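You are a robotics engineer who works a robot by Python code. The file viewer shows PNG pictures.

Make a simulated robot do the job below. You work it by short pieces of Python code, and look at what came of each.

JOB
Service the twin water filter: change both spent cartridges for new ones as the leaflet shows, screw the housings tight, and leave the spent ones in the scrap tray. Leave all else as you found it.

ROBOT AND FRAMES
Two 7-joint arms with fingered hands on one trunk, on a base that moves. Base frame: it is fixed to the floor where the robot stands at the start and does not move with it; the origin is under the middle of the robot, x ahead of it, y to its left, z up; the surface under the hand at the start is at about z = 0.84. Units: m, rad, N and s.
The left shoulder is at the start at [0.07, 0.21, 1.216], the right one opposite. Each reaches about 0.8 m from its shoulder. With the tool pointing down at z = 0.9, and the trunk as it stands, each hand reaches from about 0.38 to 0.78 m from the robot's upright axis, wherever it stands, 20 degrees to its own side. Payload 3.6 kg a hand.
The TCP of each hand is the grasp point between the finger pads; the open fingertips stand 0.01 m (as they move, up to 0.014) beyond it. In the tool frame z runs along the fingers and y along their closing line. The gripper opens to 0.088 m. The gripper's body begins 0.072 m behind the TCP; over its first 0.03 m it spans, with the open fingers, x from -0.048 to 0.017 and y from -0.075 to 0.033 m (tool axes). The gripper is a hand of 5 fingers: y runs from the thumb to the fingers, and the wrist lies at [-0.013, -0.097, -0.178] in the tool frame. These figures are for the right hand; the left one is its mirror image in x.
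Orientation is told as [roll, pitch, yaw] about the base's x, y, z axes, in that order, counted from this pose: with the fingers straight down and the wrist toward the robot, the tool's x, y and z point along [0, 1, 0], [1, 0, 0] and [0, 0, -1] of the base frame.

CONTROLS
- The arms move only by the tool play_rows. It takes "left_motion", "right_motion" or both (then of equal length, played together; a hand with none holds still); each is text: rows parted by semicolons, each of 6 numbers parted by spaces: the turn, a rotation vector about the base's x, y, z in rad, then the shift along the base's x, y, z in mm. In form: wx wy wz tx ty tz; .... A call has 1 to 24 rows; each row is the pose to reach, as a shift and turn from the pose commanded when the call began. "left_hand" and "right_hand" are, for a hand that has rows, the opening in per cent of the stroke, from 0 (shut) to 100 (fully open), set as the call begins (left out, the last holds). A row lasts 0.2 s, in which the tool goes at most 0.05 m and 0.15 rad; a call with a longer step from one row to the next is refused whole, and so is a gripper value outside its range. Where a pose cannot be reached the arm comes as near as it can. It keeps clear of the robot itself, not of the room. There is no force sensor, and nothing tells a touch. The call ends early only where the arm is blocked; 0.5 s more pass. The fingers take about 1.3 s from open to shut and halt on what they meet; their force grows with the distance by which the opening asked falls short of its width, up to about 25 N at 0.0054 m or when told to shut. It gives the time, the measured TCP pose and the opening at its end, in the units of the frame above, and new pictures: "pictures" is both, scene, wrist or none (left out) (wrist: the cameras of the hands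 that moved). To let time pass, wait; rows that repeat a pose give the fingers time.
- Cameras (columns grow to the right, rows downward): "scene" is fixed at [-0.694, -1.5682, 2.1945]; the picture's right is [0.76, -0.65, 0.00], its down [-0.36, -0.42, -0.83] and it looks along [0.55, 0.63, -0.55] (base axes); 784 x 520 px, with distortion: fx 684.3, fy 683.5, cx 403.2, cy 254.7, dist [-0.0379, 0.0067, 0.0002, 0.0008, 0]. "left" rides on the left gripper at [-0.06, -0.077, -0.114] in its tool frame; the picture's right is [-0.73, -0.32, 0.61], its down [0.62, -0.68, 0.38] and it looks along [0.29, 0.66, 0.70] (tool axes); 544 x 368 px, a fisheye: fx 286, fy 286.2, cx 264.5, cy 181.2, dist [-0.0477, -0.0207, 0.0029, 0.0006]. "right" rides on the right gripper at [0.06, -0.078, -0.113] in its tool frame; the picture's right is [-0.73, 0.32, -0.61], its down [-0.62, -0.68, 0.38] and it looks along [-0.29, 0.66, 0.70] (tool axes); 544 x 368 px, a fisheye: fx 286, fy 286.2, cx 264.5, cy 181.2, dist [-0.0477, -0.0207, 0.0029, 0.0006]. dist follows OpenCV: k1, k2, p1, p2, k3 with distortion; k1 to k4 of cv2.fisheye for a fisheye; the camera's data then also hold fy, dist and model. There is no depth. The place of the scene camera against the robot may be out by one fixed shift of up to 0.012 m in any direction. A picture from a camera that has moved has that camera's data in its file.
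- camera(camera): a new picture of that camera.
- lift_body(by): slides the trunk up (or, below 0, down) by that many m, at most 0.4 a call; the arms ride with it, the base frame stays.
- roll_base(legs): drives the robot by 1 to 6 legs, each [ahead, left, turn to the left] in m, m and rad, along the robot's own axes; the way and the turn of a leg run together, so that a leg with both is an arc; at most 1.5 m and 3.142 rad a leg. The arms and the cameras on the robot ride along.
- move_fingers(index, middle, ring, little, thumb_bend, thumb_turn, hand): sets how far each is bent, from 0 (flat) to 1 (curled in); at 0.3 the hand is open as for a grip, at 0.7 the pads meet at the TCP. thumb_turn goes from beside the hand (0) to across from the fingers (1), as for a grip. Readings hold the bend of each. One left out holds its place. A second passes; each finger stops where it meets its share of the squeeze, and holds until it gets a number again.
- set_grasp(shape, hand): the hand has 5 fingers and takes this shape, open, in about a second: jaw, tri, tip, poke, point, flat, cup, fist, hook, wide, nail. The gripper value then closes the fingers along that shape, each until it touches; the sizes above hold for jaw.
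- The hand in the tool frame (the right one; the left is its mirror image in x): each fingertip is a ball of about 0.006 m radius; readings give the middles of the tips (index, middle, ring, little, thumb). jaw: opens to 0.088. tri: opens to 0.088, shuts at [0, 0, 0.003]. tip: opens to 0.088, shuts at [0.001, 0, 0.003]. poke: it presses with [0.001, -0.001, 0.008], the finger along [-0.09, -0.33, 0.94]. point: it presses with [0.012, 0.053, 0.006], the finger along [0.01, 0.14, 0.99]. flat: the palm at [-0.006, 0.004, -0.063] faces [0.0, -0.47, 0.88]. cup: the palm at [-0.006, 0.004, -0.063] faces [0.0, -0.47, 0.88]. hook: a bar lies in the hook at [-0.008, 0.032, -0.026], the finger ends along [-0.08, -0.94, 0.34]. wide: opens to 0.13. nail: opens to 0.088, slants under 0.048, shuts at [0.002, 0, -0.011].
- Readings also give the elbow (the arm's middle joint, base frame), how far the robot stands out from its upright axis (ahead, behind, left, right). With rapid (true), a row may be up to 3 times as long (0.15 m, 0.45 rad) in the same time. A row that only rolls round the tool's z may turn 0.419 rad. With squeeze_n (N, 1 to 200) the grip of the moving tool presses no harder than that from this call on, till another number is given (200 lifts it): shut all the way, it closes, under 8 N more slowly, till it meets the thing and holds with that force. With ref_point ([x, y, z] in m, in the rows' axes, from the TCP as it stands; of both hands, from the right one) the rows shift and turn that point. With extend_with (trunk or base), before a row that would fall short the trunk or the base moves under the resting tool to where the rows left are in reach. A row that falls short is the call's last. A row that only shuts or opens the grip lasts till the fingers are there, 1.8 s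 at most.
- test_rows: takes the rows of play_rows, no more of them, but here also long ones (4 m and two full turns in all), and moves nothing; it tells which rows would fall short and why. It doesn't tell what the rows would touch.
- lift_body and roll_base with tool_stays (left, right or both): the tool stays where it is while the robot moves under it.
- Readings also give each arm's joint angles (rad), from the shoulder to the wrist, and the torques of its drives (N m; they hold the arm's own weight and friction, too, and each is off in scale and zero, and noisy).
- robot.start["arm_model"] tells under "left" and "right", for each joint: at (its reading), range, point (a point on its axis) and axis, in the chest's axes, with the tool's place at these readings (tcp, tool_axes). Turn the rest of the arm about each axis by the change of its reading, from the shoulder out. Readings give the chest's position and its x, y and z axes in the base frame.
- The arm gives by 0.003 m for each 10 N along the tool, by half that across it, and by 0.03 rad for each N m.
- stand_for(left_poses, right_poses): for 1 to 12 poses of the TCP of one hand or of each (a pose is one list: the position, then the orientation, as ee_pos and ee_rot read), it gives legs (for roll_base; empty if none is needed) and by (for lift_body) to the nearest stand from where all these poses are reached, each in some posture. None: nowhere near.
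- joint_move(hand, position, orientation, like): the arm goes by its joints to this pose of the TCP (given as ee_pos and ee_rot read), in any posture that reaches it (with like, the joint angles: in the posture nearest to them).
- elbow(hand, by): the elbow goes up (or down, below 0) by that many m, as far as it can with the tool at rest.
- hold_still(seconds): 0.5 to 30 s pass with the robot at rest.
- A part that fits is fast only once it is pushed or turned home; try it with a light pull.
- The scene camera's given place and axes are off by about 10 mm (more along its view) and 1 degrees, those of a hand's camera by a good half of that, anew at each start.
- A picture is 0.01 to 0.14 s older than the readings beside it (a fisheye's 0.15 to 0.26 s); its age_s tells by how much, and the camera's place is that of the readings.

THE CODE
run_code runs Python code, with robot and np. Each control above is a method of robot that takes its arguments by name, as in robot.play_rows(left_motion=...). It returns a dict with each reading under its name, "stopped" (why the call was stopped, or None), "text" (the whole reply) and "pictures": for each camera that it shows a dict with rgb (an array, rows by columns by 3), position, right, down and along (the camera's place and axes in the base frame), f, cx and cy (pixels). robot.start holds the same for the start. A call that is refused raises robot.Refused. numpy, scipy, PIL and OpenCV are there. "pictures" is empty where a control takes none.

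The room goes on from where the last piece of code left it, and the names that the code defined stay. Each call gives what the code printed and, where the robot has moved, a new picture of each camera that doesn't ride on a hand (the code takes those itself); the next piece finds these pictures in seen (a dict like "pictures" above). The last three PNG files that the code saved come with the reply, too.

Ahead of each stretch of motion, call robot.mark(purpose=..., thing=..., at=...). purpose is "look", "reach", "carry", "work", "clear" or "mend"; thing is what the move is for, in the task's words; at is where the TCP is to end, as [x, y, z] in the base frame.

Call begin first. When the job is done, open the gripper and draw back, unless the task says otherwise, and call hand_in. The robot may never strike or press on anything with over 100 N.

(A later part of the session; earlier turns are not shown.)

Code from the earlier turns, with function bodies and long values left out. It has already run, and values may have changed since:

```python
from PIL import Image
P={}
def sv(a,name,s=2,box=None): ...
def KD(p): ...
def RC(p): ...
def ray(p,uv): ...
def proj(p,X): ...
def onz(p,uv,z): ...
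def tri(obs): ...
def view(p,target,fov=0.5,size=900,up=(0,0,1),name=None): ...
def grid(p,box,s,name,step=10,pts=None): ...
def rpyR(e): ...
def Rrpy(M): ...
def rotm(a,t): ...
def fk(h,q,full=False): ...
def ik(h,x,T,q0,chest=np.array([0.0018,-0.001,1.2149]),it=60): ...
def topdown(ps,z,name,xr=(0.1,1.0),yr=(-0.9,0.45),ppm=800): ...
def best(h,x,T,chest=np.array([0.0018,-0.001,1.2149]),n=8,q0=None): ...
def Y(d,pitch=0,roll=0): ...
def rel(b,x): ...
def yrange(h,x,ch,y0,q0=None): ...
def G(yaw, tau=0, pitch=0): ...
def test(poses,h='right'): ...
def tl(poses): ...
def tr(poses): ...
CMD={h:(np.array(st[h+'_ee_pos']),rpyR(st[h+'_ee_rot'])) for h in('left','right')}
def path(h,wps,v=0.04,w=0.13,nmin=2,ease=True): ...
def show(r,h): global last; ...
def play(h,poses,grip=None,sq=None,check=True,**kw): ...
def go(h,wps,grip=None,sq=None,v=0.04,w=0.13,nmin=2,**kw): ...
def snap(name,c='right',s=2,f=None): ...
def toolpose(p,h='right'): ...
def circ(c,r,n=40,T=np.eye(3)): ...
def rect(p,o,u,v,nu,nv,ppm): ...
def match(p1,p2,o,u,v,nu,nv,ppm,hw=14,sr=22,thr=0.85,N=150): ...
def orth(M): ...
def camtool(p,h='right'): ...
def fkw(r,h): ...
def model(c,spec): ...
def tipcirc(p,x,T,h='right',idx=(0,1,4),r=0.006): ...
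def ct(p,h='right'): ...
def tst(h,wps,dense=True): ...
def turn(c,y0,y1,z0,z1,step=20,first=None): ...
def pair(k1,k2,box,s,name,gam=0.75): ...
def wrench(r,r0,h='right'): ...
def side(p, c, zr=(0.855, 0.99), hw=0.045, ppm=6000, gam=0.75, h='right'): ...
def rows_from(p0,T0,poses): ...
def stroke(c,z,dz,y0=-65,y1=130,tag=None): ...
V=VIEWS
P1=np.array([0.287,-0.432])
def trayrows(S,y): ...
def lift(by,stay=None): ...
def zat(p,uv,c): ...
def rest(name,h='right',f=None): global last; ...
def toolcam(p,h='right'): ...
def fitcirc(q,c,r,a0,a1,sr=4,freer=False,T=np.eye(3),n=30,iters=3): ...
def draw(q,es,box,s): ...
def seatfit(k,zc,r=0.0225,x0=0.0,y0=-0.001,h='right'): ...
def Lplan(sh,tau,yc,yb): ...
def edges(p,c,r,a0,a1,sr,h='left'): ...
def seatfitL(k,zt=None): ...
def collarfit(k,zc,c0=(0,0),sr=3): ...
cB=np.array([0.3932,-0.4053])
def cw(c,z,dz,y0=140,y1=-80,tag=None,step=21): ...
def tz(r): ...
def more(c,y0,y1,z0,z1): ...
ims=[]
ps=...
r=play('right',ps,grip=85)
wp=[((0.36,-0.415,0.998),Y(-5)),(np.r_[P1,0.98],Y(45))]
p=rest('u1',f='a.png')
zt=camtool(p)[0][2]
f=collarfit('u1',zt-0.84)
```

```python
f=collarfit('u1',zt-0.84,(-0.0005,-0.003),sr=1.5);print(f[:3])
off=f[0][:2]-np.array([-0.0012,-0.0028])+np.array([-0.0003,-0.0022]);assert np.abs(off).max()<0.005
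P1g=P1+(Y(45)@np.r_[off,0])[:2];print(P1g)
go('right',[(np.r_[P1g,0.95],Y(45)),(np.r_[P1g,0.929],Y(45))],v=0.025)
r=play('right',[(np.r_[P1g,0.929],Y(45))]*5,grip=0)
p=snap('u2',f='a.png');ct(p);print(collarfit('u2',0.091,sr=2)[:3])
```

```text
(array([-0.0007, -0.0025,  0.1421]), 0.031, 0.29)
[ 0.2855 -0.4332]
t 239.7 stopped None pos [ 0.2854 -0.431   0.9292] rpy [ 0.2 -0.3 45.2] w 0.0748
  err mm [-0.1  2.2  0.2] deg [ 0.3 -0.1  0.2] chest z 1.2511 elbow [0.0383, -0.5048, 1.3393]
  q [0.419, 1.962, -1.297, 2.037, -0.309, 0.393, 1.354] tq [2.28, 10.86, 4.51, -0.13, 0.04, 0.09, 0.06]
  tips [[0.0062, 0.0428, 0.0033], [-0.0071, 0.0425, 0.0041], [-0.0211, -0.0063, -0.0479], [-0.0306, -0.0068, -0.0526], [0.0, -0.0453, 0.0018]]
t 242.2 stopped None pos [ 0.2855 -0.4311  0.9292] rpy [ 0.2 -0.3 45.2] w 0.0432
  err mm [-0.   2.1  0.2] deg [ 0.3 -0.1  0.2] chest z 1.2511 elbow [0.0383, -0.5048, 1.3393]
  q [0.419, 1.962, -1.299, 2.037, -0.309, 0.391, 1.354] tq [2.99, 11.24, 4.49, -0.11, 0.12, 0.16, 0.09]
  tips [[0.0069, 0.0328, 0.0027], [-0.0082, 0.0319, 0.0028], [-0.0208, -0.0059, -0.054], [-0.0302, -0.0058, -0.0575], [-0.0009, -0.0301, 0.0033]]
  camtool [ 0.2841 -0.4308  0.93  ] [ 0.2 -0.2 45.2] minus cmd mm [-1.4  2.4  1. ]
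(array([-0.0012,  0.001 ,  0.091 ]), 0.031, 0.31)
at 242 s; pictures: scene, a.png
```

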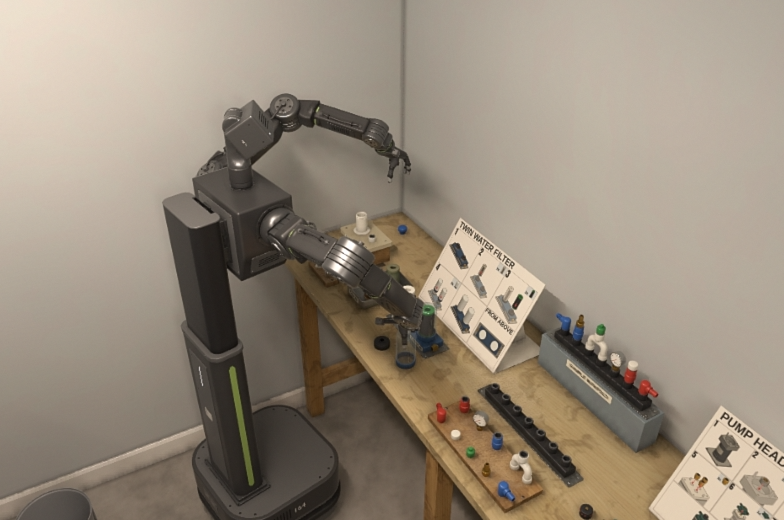

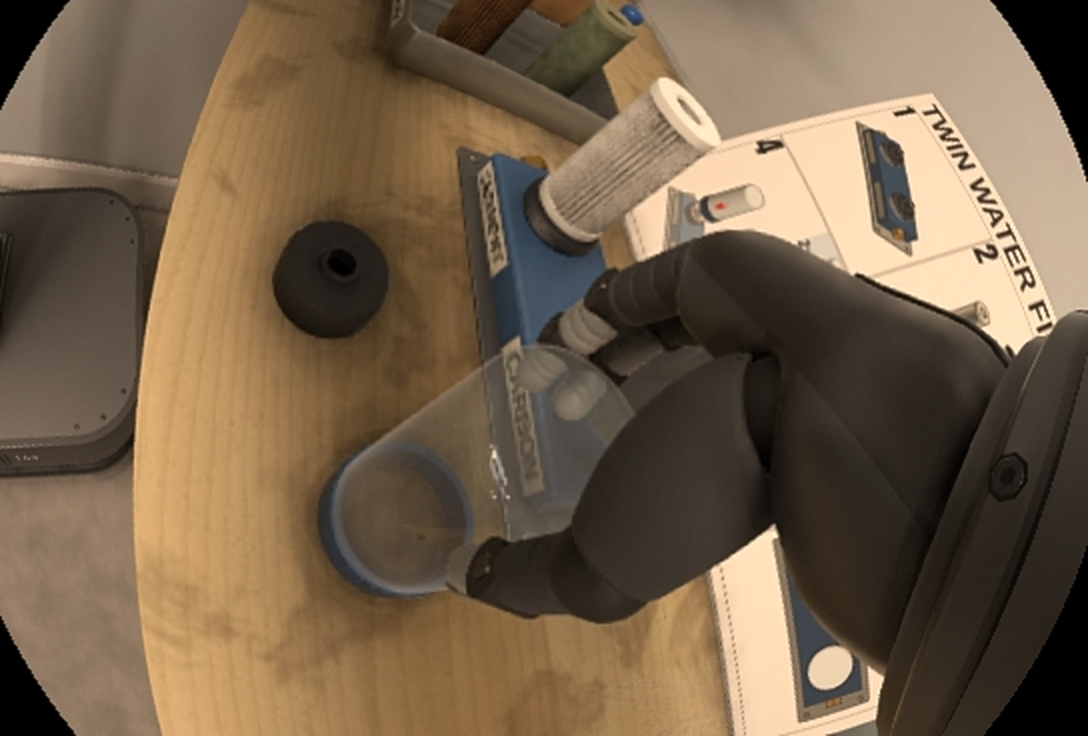

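```python
cA=np.array([0.4135,-0.2958])
robot.mark(purpose='carry',thing='left housing onto sediment cartridge',at=[0.4135,-0.2958,0.963])
wp=[((0.293,-0.42,1.015),Y(55)),((0.345,-0.345,1.07),Y(80)),(np.r_[cA,1.068],Y(100))]
print(tst('right',wp+[(np.r_[cA,0.96],Y(140))]))
go('right',wp,v=0.04)
p=rest('u3')
q=toolcam(p);zt=camtool(p)[0][2]
f1=collarfit('u3',0.0905,(-0.001,0.001),sr=2);f2=fitcirc(q,(0,0,zt-0.864),0.026,-110,40,sr=3)
f3=fitcirc(q,(0,0,zt-0.9655),0.0225,40,200,sr=3)
print(f1[:3],f2[:3],f3[:3]);Image.fromarray(draw(q,[f1[3],f2[3],f3[3]],(110,200,260,320),7)).save('a.png')
```

```text
ok
t 244.8 stopped None pos [ 0.4125 -0.2956  1.0691] rpy [  0.1  -0.1 100.3] w 0.0431
  err mm [-1.   0.2  1.1] deg [0.1 0.1 0.3] chest z 1.2509 elbow [0.1829, -0.4771, 1.3649]
  q [-0.623, 2.075, 0.328, 1.84, -0.524, 1.08, 1.492] tq [9.51, 7.29, 6.53, -1.57, 0.48, 0.06, 0.07]
  tips [[0.0069, 0.0328, 0.0027], [-0.0082, 0.0319, 0.0028], [-0.0214, -0.0035, -0.0552], [-0.0311, -0.0047, -0.0597], [0.0007, -0.0301, 0.0025]]
  camtool [ 0.4128 -0.293   1.0689] [ -0.1  -0.4 100.4] minus cmd mm [-0.7  2.8  0.9]
(array([-0.0008,  0.0007,  0.0905]), 0.031, 0.25) (array([-0.0044,  0.0026,  0.2049]), 0.026, 0.45) (array([ 0.0028, -0.0019,  0.1034]), 0.0225, 0.35)
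at 245 s; pictures: scene, a.png
```

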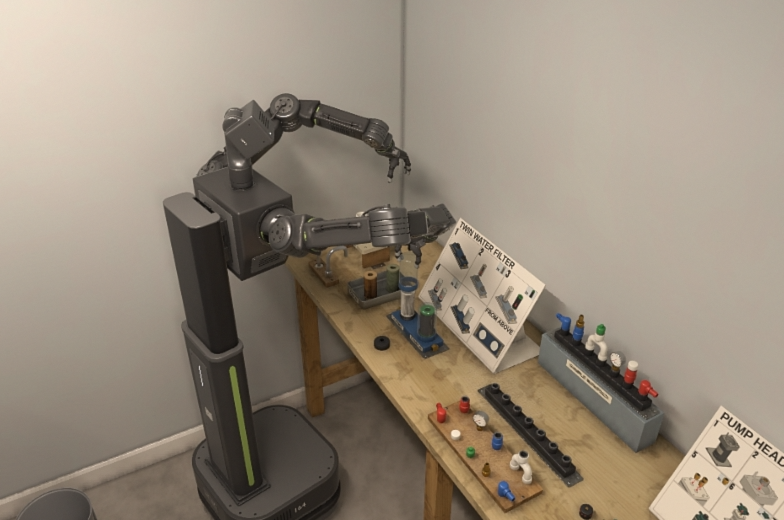

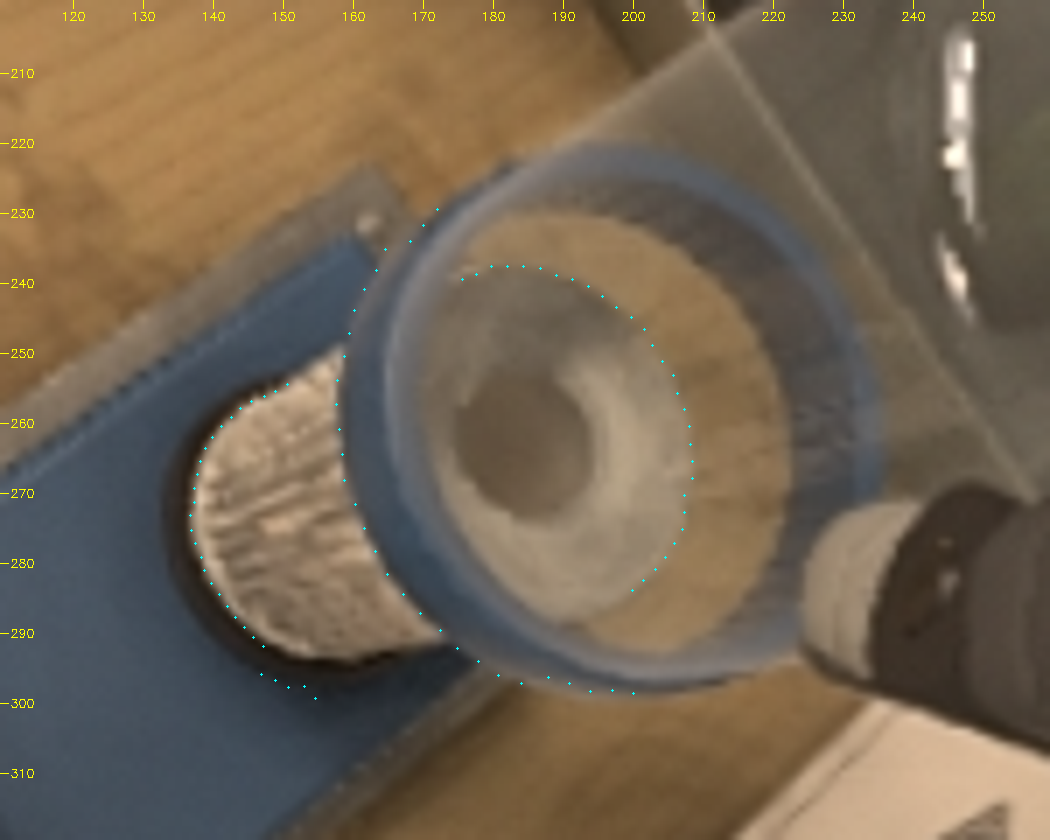

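```python
go('right',[((0.4123,-0.297,1.06),Y(102)),((0.4125,-0.2968,1.04),Y(108)),((0.4133,-0.2958,0.973),Y(140))],v=0.016)
p=rest('u4')
q=toolcam(p);zt=camtool(p)[0][2]
f1=collarfit('u4',0.0905,(-0.001,0.001),sr=1.5);f3=fitcirc(q,(0,0,zt-0.9655),0.022,40,200,sr=3)
print(f1[:3],f3[:3]);Image.fromarray(np.vstack([draw(toolcam(V['g3']),[],(100,170,320,320),4),draw(q,[f1[3],f3[3]],(100,170,320,320),4)])).save('a.png')
```

```text
t 247.2 stopped None pos [ 0.4124 -0.294   0.9737] rpy [  0.1  -0.4 140.2] w 0.0426
  err mm [-0.9  1.8  0.7] deg [0.2 0.3 0.2] chest z 1.2507 elbow [0.2749, -0.4279, 1.336]
  q [-1.072, 2.323, 0.466, 1.627, -0.55, 1.23, 0.838] tq [12.34, 4.22, 5.21, -1.51, 0.33, 0.44, 0.06]
  tips [[0.0069, 0.0328, 0.0027], [-0.0082, 0.0319, 0.0028], [-0.0214, -0.0035, -0.0552], [-0.0311, -0.0047, -0.0597], [0.0007, -0.0301, 0.0025]]
  camtool [ 0.4114 -0.2926  0.973 ] [ -0.   -0.3 140.2] minus cmd mm [-1.9  3.2 -0. ]
(array([-0.0006,  0.0005,  0.0905]), 0.031, 0.46) (array([ 0.0015, -0.0005,  0.0075]), 0.022, 0.15)
at 248 s; pictures: scene, a.png
```

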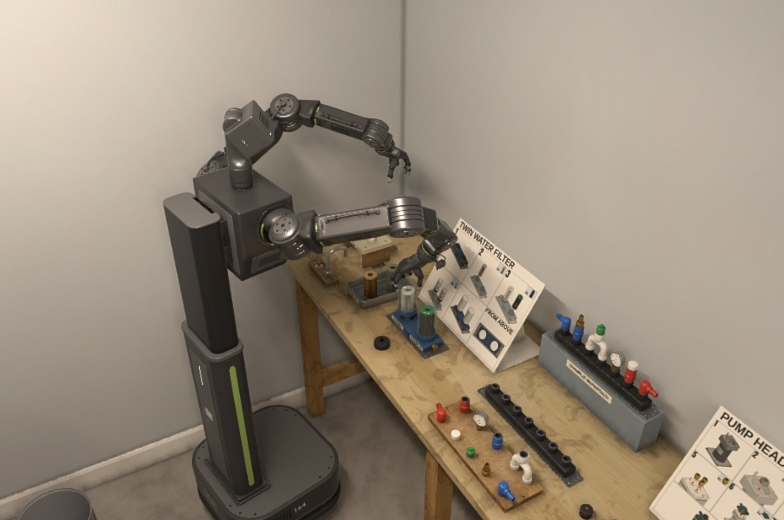

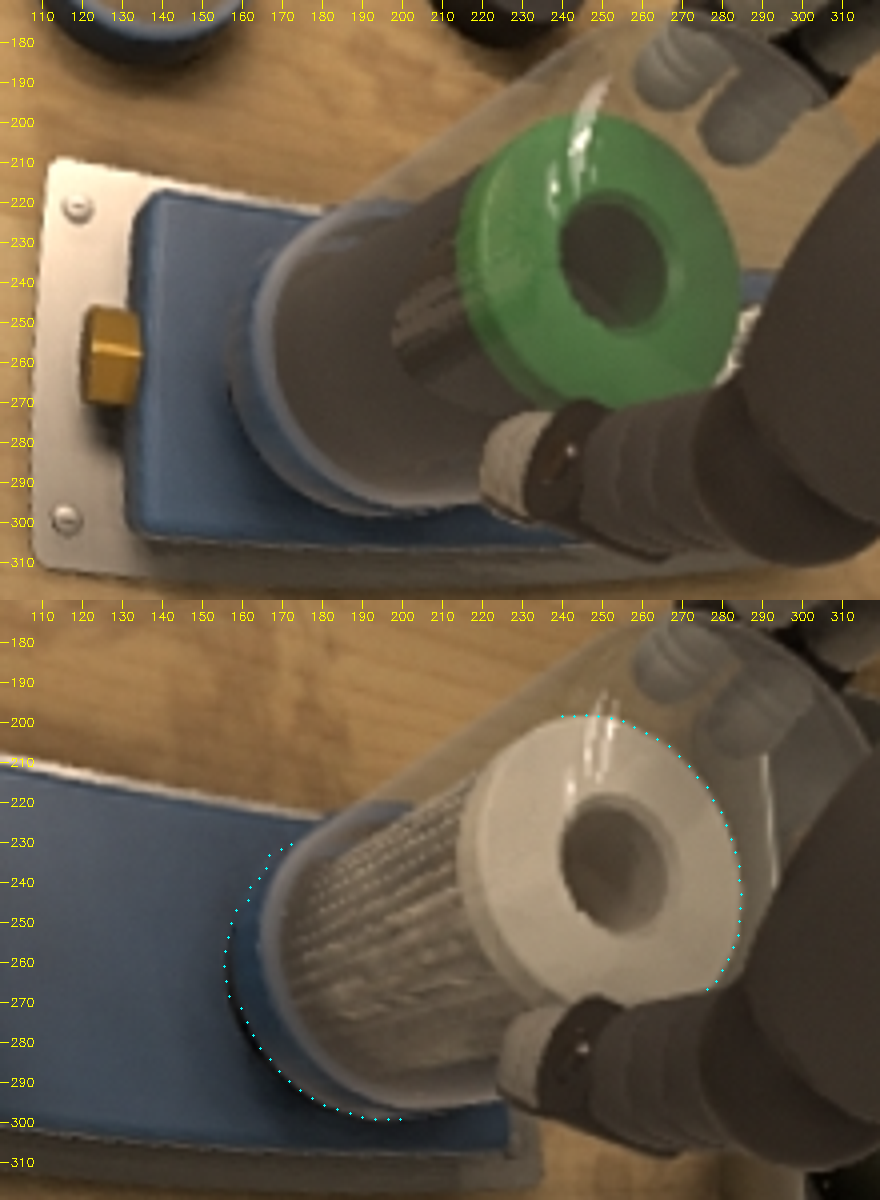

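```python
cA=np.array([0.4129,-0.2959])
robot.mark(purpose='work',thing='screw left housing tight',at=[0.4129,-0.2959,0.954])
r=play('right',[(np.r_[cA,z],Y(140)) for z in (0.969,0.965,0.9615,0.959,0.959)])
p=snap('u5');ct(p);print(wrench(r,V['u4']['r']))
pair('g4','u5',(100,160,330,330),4,'a.png')
print(robot.test_rows(right_motion=rows_from(*CMD['right'],turn(cA,140,-80,0.9595,0.958,19)))['text'])
```

```text
t 248.9 stopped None pos [ 0.4119 -0.2951  0.9638] rpy [ -0.1  -0.3 140.1] w 0.0423
  err mm [-1.   0.8  4.8] deg [0.3 0.2 0.1] chest z 1.2514 elbow [0.2781, -0.4255, 1.3267]
  q [-1.103, 2.33, 0.468, 1.607, -0.546, 1.216, 0.822] tq [9.09, 4.42, 4.36, -0.68, 0.33, -0.63, -0.11]
  tips [[0.0071, 0.0315, 0.0026], [-0.0076, 0.0318, 0.0027], [-0.0214, -0.0035, -0.0552], [-0.0311, -0.0047, -0.0597], [0.0007, -0.0301, 0.0025]]
  camtool [ 0.4119 -0.293   0.9644] [ -0.1  -0.3 140.3] minus cmd mm [-1.   2.9  5.4]
[  6.16   4.7  -13.56   0.1    1.21   0.39]
every row is in reach
right fingertips at the last pose, as now bent (base frame): [[0.425, -0.324, 0.956], [0.411, -0.328, 0.956], [0.391, -0.294, 1.014], [0.381, -0.295, 1.019], [0.407, -0.265, 0.957]]
at 249 s; pictures: scene, a.png
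```

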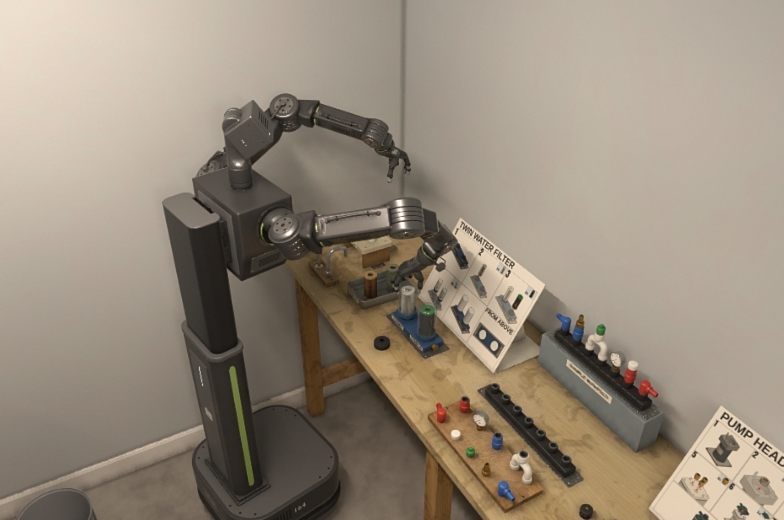

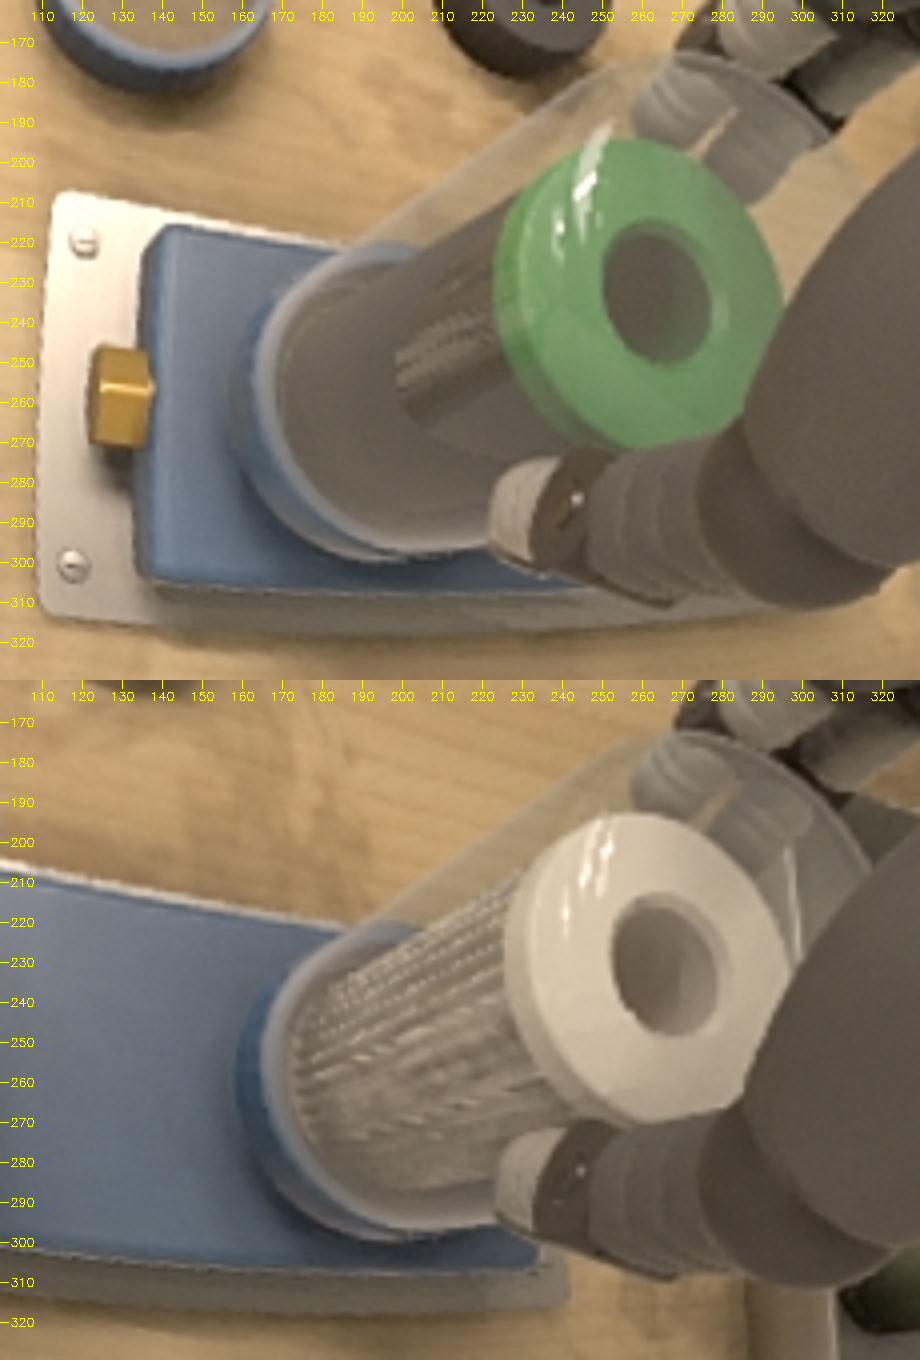

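```python
cA=np.array([0.4133,-0.2959])
r=play('right',turn(cA,140,-81,0.9597,0.9585,19,first=[0.3]))
p=snap('u6');ct(p)
Image.fromarray(np.hstack([side(V[k],(0.412,-0.2935),(0.79,1.02),0.04,5000) for k in ['a0','a6a','u6']])).save('b.png')
for y in [146,150]: print(robot.test_rows(right_motion=rows_from(*CMD['right'],turn(cA,-81,y,0.954,0.954,23)))['text'].split('\n')[0])
```

```text
t 252.1 stopped None pos [ 0.4136 -0.2923  0.9609] rpy [ -0.2  -0.3 -80.8] w 0.0425
  err mm [0.3 3.6 2.4] deg [-0.4  0.2  0.2] chest z 1.2512 elbow [0.305, -0.3761, 1.359]
  q [-1.038, 2.529, 0.478, 2.166, 1.302, -1.33, 2.862] tq [9.61, 2.07, 1.54, -0.35, 0.24, -0.55, 0.05]
  tips [[0.0064, 0.0301, 0.0028], [-0.0075, 0.0313, 0.0035], [-0.0214, -0.0035, -0.0552], [-0.0311, -0.0047, -0.0597], [0.0, -0.0314, 0.0027]]
  camtool [ 0.4133 -0.293   0.962 ] [ -0.4  -0.2 -80.7] minus cmd mm [-0.   2.9  3.5]
every row is in reach
every row is in reach
at 252 s; pictures: scene, b.png
```

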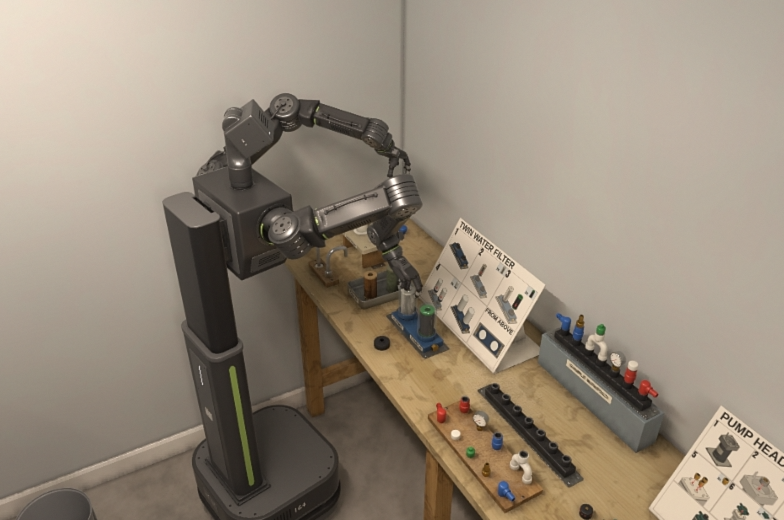

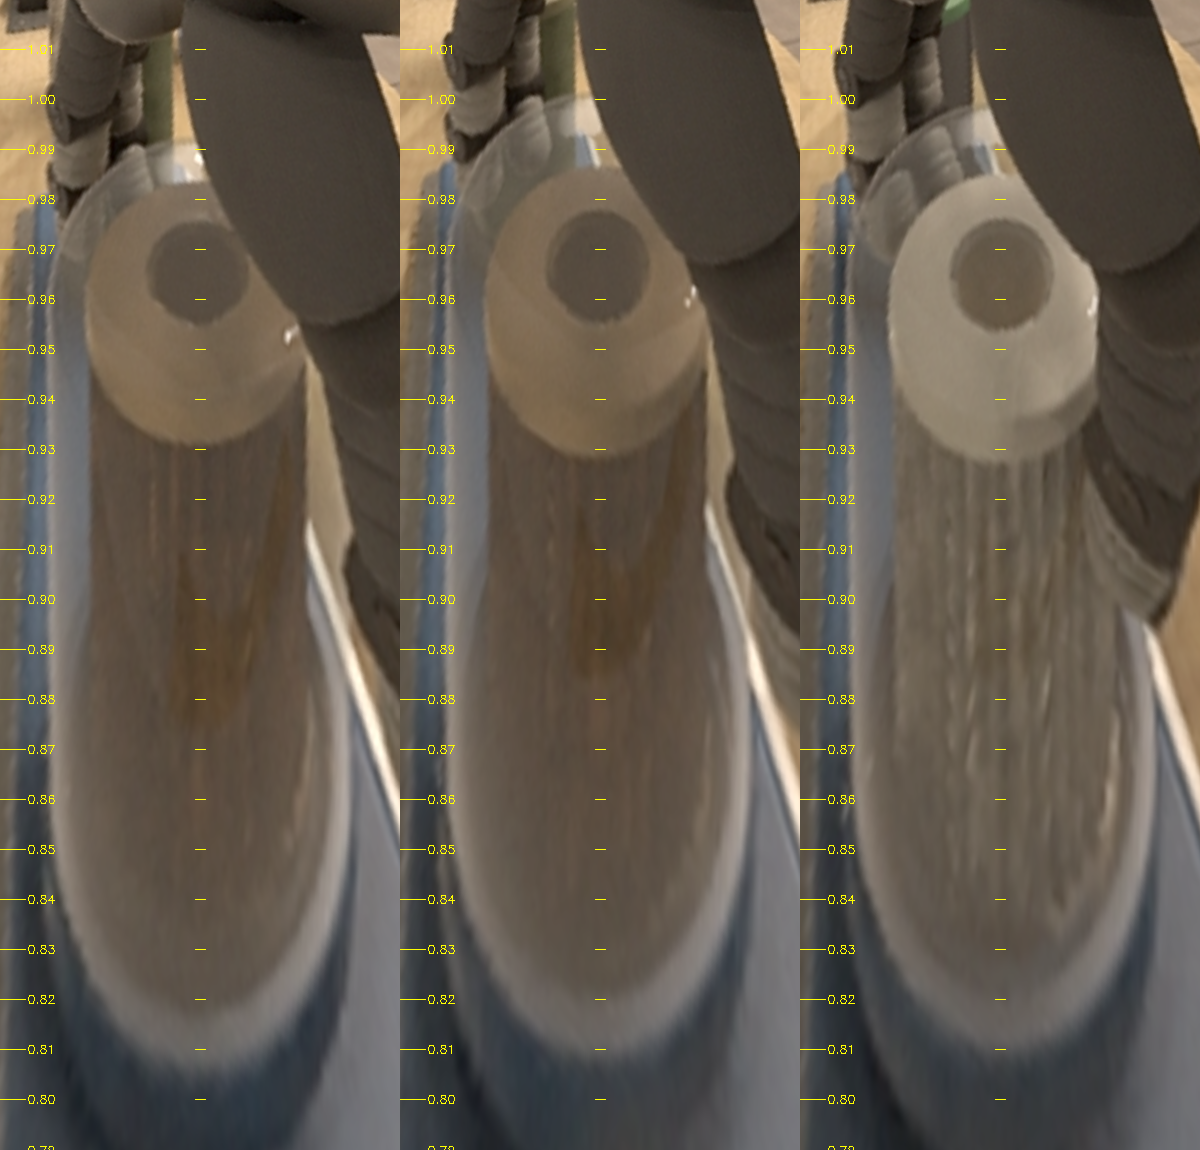

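```python
cA=np.array([0.4135,-0.2955])
for i in range(3): r=cw(cA,0.959-0.0013*i,-0.0018,146,-81,tag='v%d'%(i+2))
r=cw(cA,0.955,-0.001,146,-8,tag='v5',step=19);print(tz(r))
Image.fromarray(np.hstack([side(V[k],(0.412,-0.2935),(0.79,1.02),0.04,5000) for k in ['a0','v2b','v4b']])).save('b.png')
```

```text
t 256.1 stopped None pos [ 0.4125 -0.2949  0.9596] rpy [ -0.4  -0.3 146.3] w 0.0725
  err mm [-1.   0.6  0.6] deg [0.5 0.1 0.3] chest z 1.2503 elbow [0.2879, -0.4121, 1.3304]
  q [-1.098, 2.389, 0.422, 1.597, -0.527, 1.223, 0.717] tq [12.41, 3.95, 4.45, -1.73, 0.31, 0.35, 0.12]
  tips [[0.0067, 0.0422, 0.0037], [-0.0061, 0.0414, 0.0028], [-0.0215, -0.0054, -0.0473], [-0.03, -0.0071, -0.0514], [-0.0004, -0.0431, 0.0022]]
t 260.5 stopped None pos [ 0.4127 -0.2947  0.9579] rpy [ -0.2  -0.2 -81.1] w 0.0413
  err mm [-0.8  0.8  0.7] deg [-0.2  0.1 -0.1] chest z 1.2522 elbow [0.3075, -0.3723, 1.3594]
  q [-1.04, 2.534, 0.469, 2.169, 1.299, -1.321, 2.878] tq [11.94, 1.98, 1.87, -0.82, 0.2, -2.07, 0.14]
  tips [[0.008, 0.0299, 0.0028], [-0.0076, 0.0299, 0.0028], [-0.0218, -0.0039, -0.0552], [-0.0309, -0.0057, -0.0592], [-0.0003, -0.0315, 0.0024]]
  camtool [ 0.4122 -0.2936  0.9579] [ -0.2  -0.1 -81. ] minus cmd mm [-1.3  1.9  0.7]
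t 264.7 stopped None pos [ 0.4127 -0.2945  0.9589] rpy [ -0.3  -0.2 146.3] w 0.0738
  err mm [-0.8  1.   1.2] deg [ 0.4 -0.   0.3] chest z 1.2508 elbow [0.2933, -0.4054, 1.3385]
  q [-1.093, 2.416, 0.393, 1.593, -0.499, 1.213, 0.693] tq [12.5, 3.66, 4.59, -1.78, 0.2, 0.51, 0.07]
  tips [[0.0067, 0.0421, 0.0034], [-0.0076, 0.0421, 0.0042], [-0.0209, -0.0051, -0.0466], [-0.0307, -0.0073, -0.0522], [0.0002, -0.043, 0.0032]]
t 269.5 stopped None pos [ 0.4124 -0.2941  0.9568] rpy [ -0.1   0.1 -81. ] w 0.0423
  err mm [-1.1  1.4  0.9] deg [ 0.1  0.1 -0. ] chest z 1.2485 elbow [0.3055, -0.3752, 1.3596]
  q [-1.037, 2.536, 0.468, 2.168, 1.302, -1.316, 2.873] tq [11.58, 2.61, 3.44, -0.59, 0.01, -0.8, 0.1]
  tips [[0.0077, 0.0291, 0.003], [-0.0068, 0.0303, 0.0031], [-0.02, -0.0038, -0.0551], [-0.0308, -0.005, -0.0598], [-0.0008, -0.0317, 0.0029]]
  camtool [ 0.4133 -0.2938  0.9578] [ -0.2   0.1 -80.9] minus cmd mm [-0.2  1.7  1.9]
t 273.7 stopped None pos [ 0.4129 -0.2945  0.9567] rpy [ -0.4  -0.3 146.2] w 0.0714
  err mm [-0.6  1.   0.3] deg [0.5 0.  0.2] chest z 1.2498 elbow [0.2934, -0.4116, 1.3341]
  q [-1.094, 2.402, 0.403, 1.599, -0.51, 1.213, 0.703] tq [12.4, 3.88, 4.4, -1.78, 0.29, 0.51, 0.13]
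  tips [[0.0088, 0.0414, 0.0032], [-0.0069, 0.0433, 0.0027], [-0.0216, -0.0053, -0.0474], [-0.0305, -0.0076, -0.0527], [0.0004, -0.0431, 0.0022]]
t 278.4 stopped None pos [ 0.4125 -0.2945  0.9562] rpy [ -0.1  -0.3 -80.8] w 0.0414
  err mm [-1.   1.   1.6] deg [-0.3  0.   0.2] chest z 1.2522 elbow [0.3064, -0.378, 1.3519]
  q [-1.068, 2.515, 0.494, 2.166, 1.278, -1.347, 2.876] tq [11.97, 1.99, 2.47, -0.6, 0.16, -1.93, 0.11]
  tips [[0.0084, 0.0297, 0.0028], [-0.008, 0.0304, 0.0039], [-0.0205, -0.005, -0.0547], [-0.0308, -0.0049, -0.059], [-0.0001, -0.0324, 0.0029]]
  camtool [ 0.4119 -0.294   0.9574] [ -0.2  -0.3 -80.7] minus cmd mm [-1.6  1.5  2.8]
t 282.6 stopped None pos [ 0.4119 -0.2946  0.9564] rpy [ -0.4  -0.3 146.3] w 0.0742
  err mm [-1.6  0.9  1.4] deg [0.5 0.  0.3] chest z 1.2489 elbow [0.2917, -0.411, 1.3295]
  q [-1.114, 2.388, 0.433, 1.592, -0.536, 1.222, 0.717] tq [12.44, 3.65, 4.69, -1.57, 0.21, 0.46, 0.09]
  tips [[0.0069, 0.0427, 0.0035], [-0.0069, 0.0438, 0.0042], [-0.0208, -0.0066, -0.0455], [-0.0296, -0.0073, -0.0523], [-0.0005, -0.0428, 0.0025]]
t 286.8 stopped None pos [ 0.4126 -0.294   0.9541] rpy [ 0.  -0.3 -7.7] w 0.0419
  err mm [-0.9  1.5  0.1] deg [-0.  -0.3  0.3] chest z 1.251 elbow [0.2276, -0.4468, 1.3662]
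  q [-0.792, 2.257, 0.066, 2.368, 0.307, -0.803, 2.145] tq [9.54, 5.86, 4.04, -1.14, -0.37, -0.81, 0.07]
  tips [[0.0073, 0.0297, 0.0032], [-0.0071, 0.0295, 0.0034], [-0.0216, -0.0048, -0.0546], [-0.0313, -0.0052, -0.0593], [0.0007, -0.0313, 0.0031]]
  camtool [ 0.4125 -0.2937  0.9553] [-0.  -0.2 -7.7] minus cmd mm [-1.   1.8  1.3]
(np.float64(0.27), [-0.37, -0.81, 0.07], 0.0073, -0.0071, 0.0007)
at 287 s; pictures: scene, b.png
```

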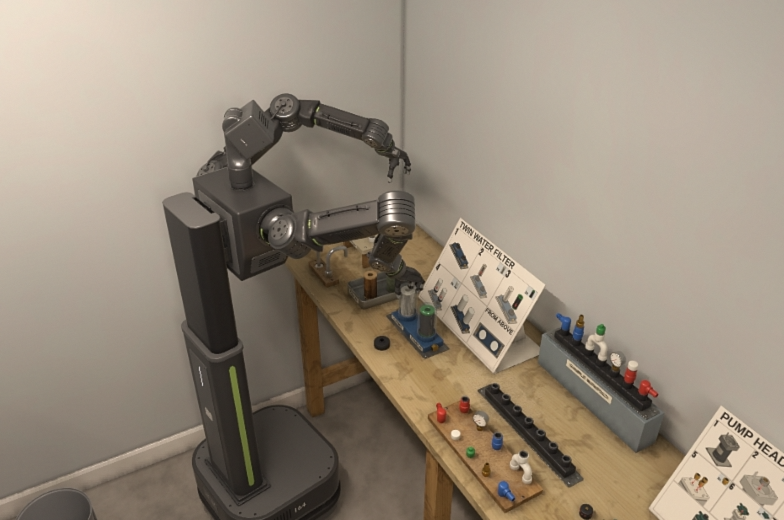

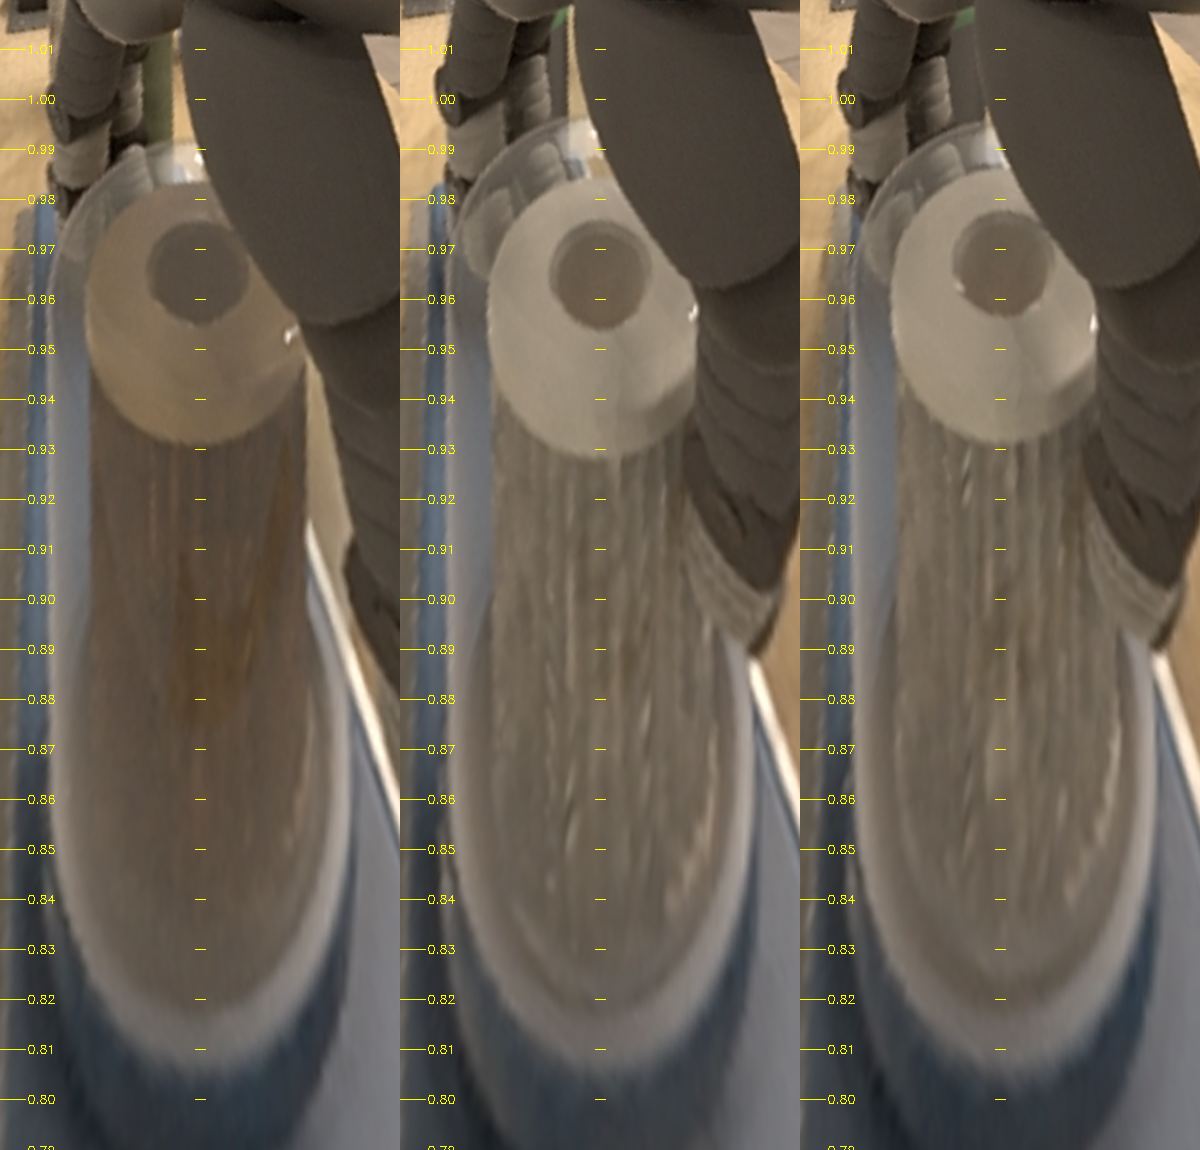

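```python
for y0,y1 in [(-8,-50),(-50,-63),(-63,-74),(-74,-83)]:
    r=more(cA,y0,y1,0.954,0.954)
    if abs(tz(r)[0])>1.7: break
p=snap('v6',f='a.png')
```

```text
t 288.3 stopped None pos [ 0.4141 -0.2924  0.954 ] rpy [ -0.1  -0.1 -49. ] w 0.0402
  err mm [0.6 3.1 0. ] deg [-0.2  0.   1. ] chest z 1.2509 elbow [0.2835, -0.4082, 1.3529]
  q [-0.995, 2.405, 0.374, 2.325, 0.834, -1.232, 2.581] tq [11.54, 1.93, 2.29, -0.93, 0.41, -2.06, 0.43]
  tips [[0.0097, 0.0288, 0.0036], [-0.0051, 0.0314, 0.003], [-0.0209, -0.0041, -0.0557], [-0.0313, -0.0052, -0.0593], [-0.0063, -0.031, 0.0021]]
  -> (np.float64(1.01), [0.41, -2.06, 0.43], 0.0097, -0.0051, -0.0063)
t 289.0 stopped None pos [ 0.4138 -0.2926  0.9534] rpy [  0.2  -0.3 -60.7] w 0.0389
  err mm [ 0.3  2.9 -0.6] deg [-0.2 -0.3  2.3] chest z 1.2512 elbow [0.291, -0.3982, 1.352]
  q [-1.04, 2.438, 0.447, 2.276, 0.991, -1.306, 2.697] tq [11.85, 0.26, 1.09, -0.14, 1.4, -2.1, 0.95]
  tips [[0.0112, 0.0279, 0.0034], [-0.0069, 0.0315, 0.0029], [-0.0209, -0.0041, -0.0557], [-0.0313, -0.0052, -0.0593], [-0.0103, -0.0301, 0.0005]]
  -> (np.float64(2.32), [1.4, -2.1, 0.95], 0.0112, -0.0069, -0.0103)
at 289 s; pictures: scene, a.png
```

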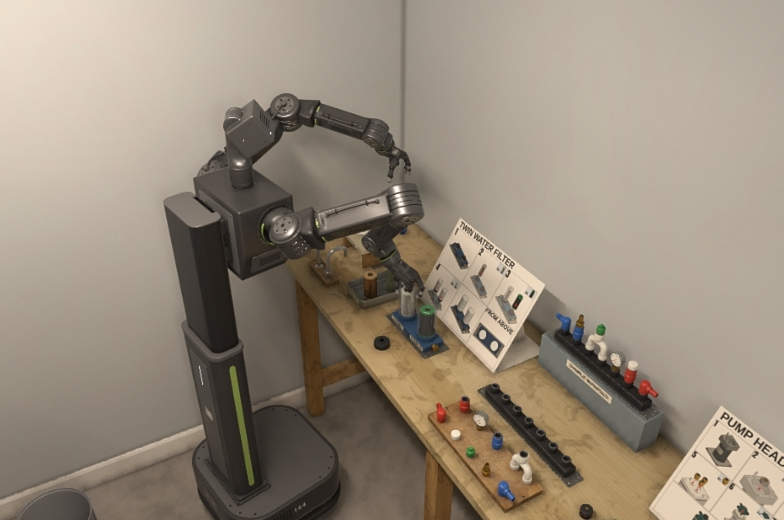

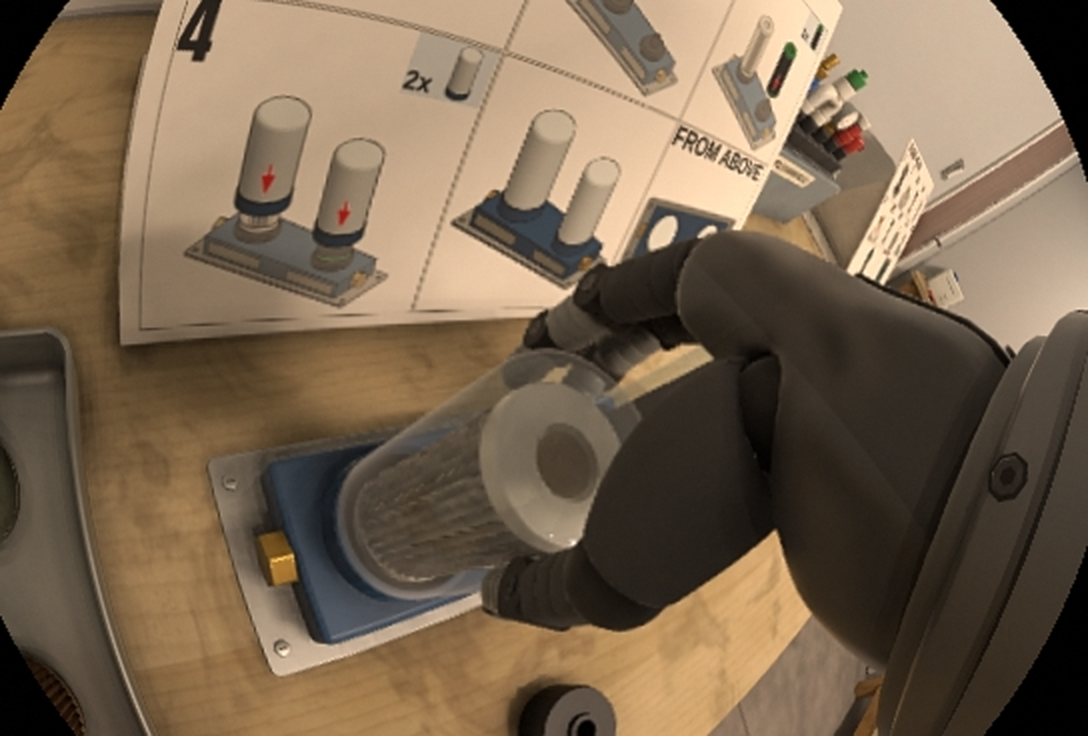

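```python
robot.mark(purpose='clear',thing='left housing',at=[0.30,-0.47,1.07])
ps=[(np.r_[cA,0.954],Y(-60))]*3+[(np.r_[cA,z],Y(y)) for z,y in [(0.957,-57),(0.966,-49),(0.978,-41),(0.991,-33),(1.003,-25)]]
CMDs=CMD['right'];CMD['right']=ps[-1];ps2=path('right',[((0.37,-0.37,1.04),Y(10)),((0.30,-0.48,1.06),Y(30))],v=0.042,w=0.14);CMD['right']=CMDs
r=play('right',ps+ps2,grip=100)
p=rest('z0',f='a.png')
s=robot.camera(camera='scene')['pictures']['scene']
Image.fromarray(np.hstack([grid(P['scene'],(330,200,530,400),3.5,None,step=20),grid(s,(330,200,530,400),3.5,None,step=20)])).save('b.png')
view(p,(0.40,-0.33,0.9),0.8,900,name='c.png')
```

```text
t 293.1 stopped None pos [ 0.2997 -0.4792  1.0624] rpy [-0.1 -0.2 30.1] w 0.0848
  err mm [-0.3  0.8  2.4] deg [-0.  -0.2  0.1] chest z 1.2512 elbow [0.0413, -0.4419, 1.4514]
  q [0.222, 2.374, -1.077, 2.059, 0.208, 0.546, 1.29] tq [2.34, 10.52, 4.05, -2.48, 0.17, 0.13, 0.13]
  tips [[0.0069, 0.0493, 0.0024], [-0.0064, 0.0494, 0.0042], [-0.0207, -0.0062, -0.0457], [-0.031, -0.0066, -0.0522], [0.0, -0.0503, 0.0008]]
  camtool [ 0.2994 -0.4775  1.0627] [-0.2 -0.3 30.2] minus cmd mm [-0.6  2.5  2.7]
at 294 s; pictures: scene, a.png, b.png, c.png
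```

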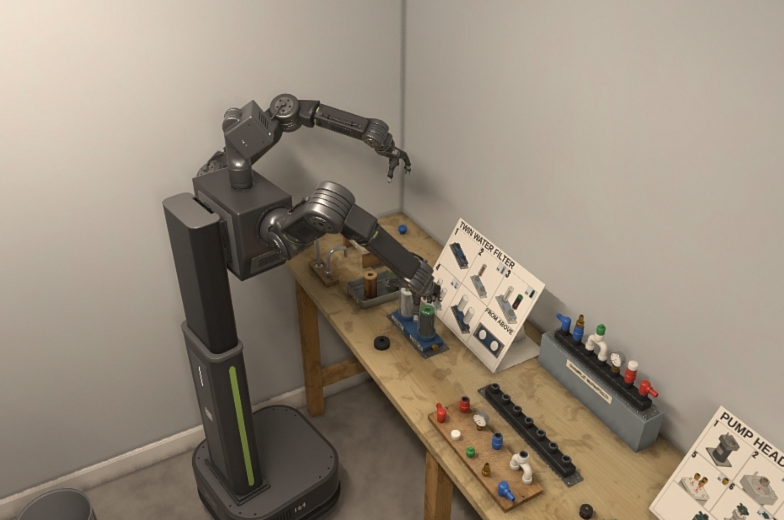

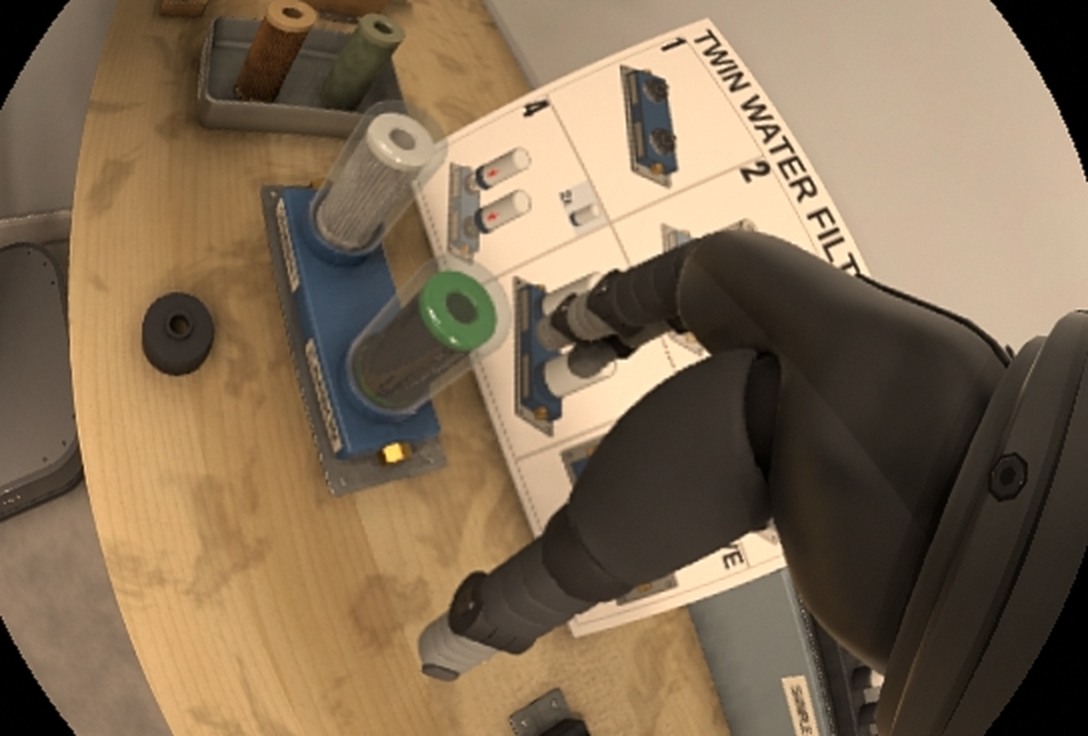

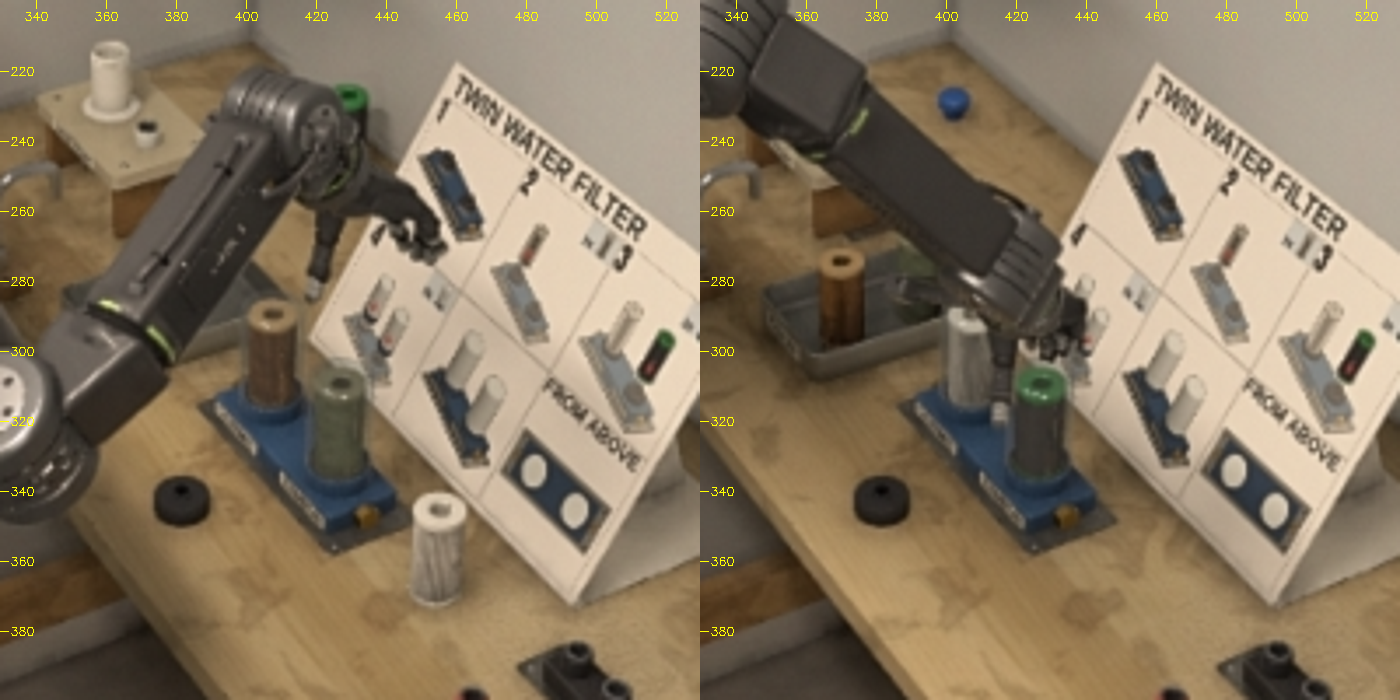

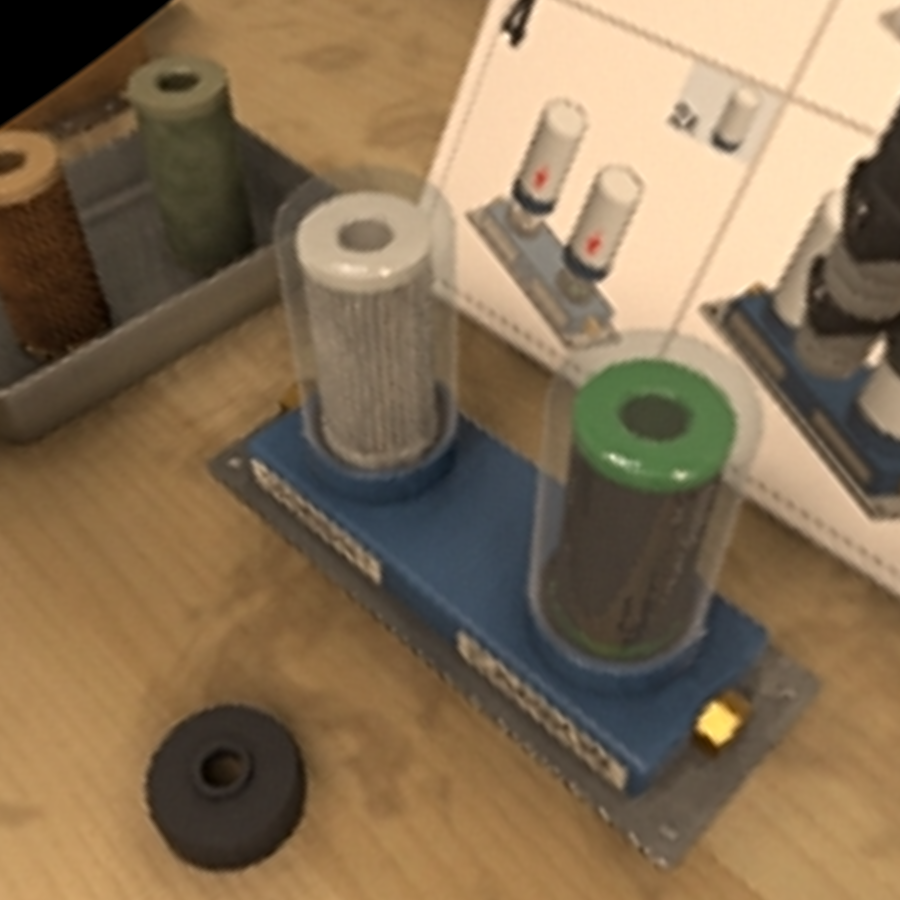

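Request:
hand_in()

```text
Handed in.
```

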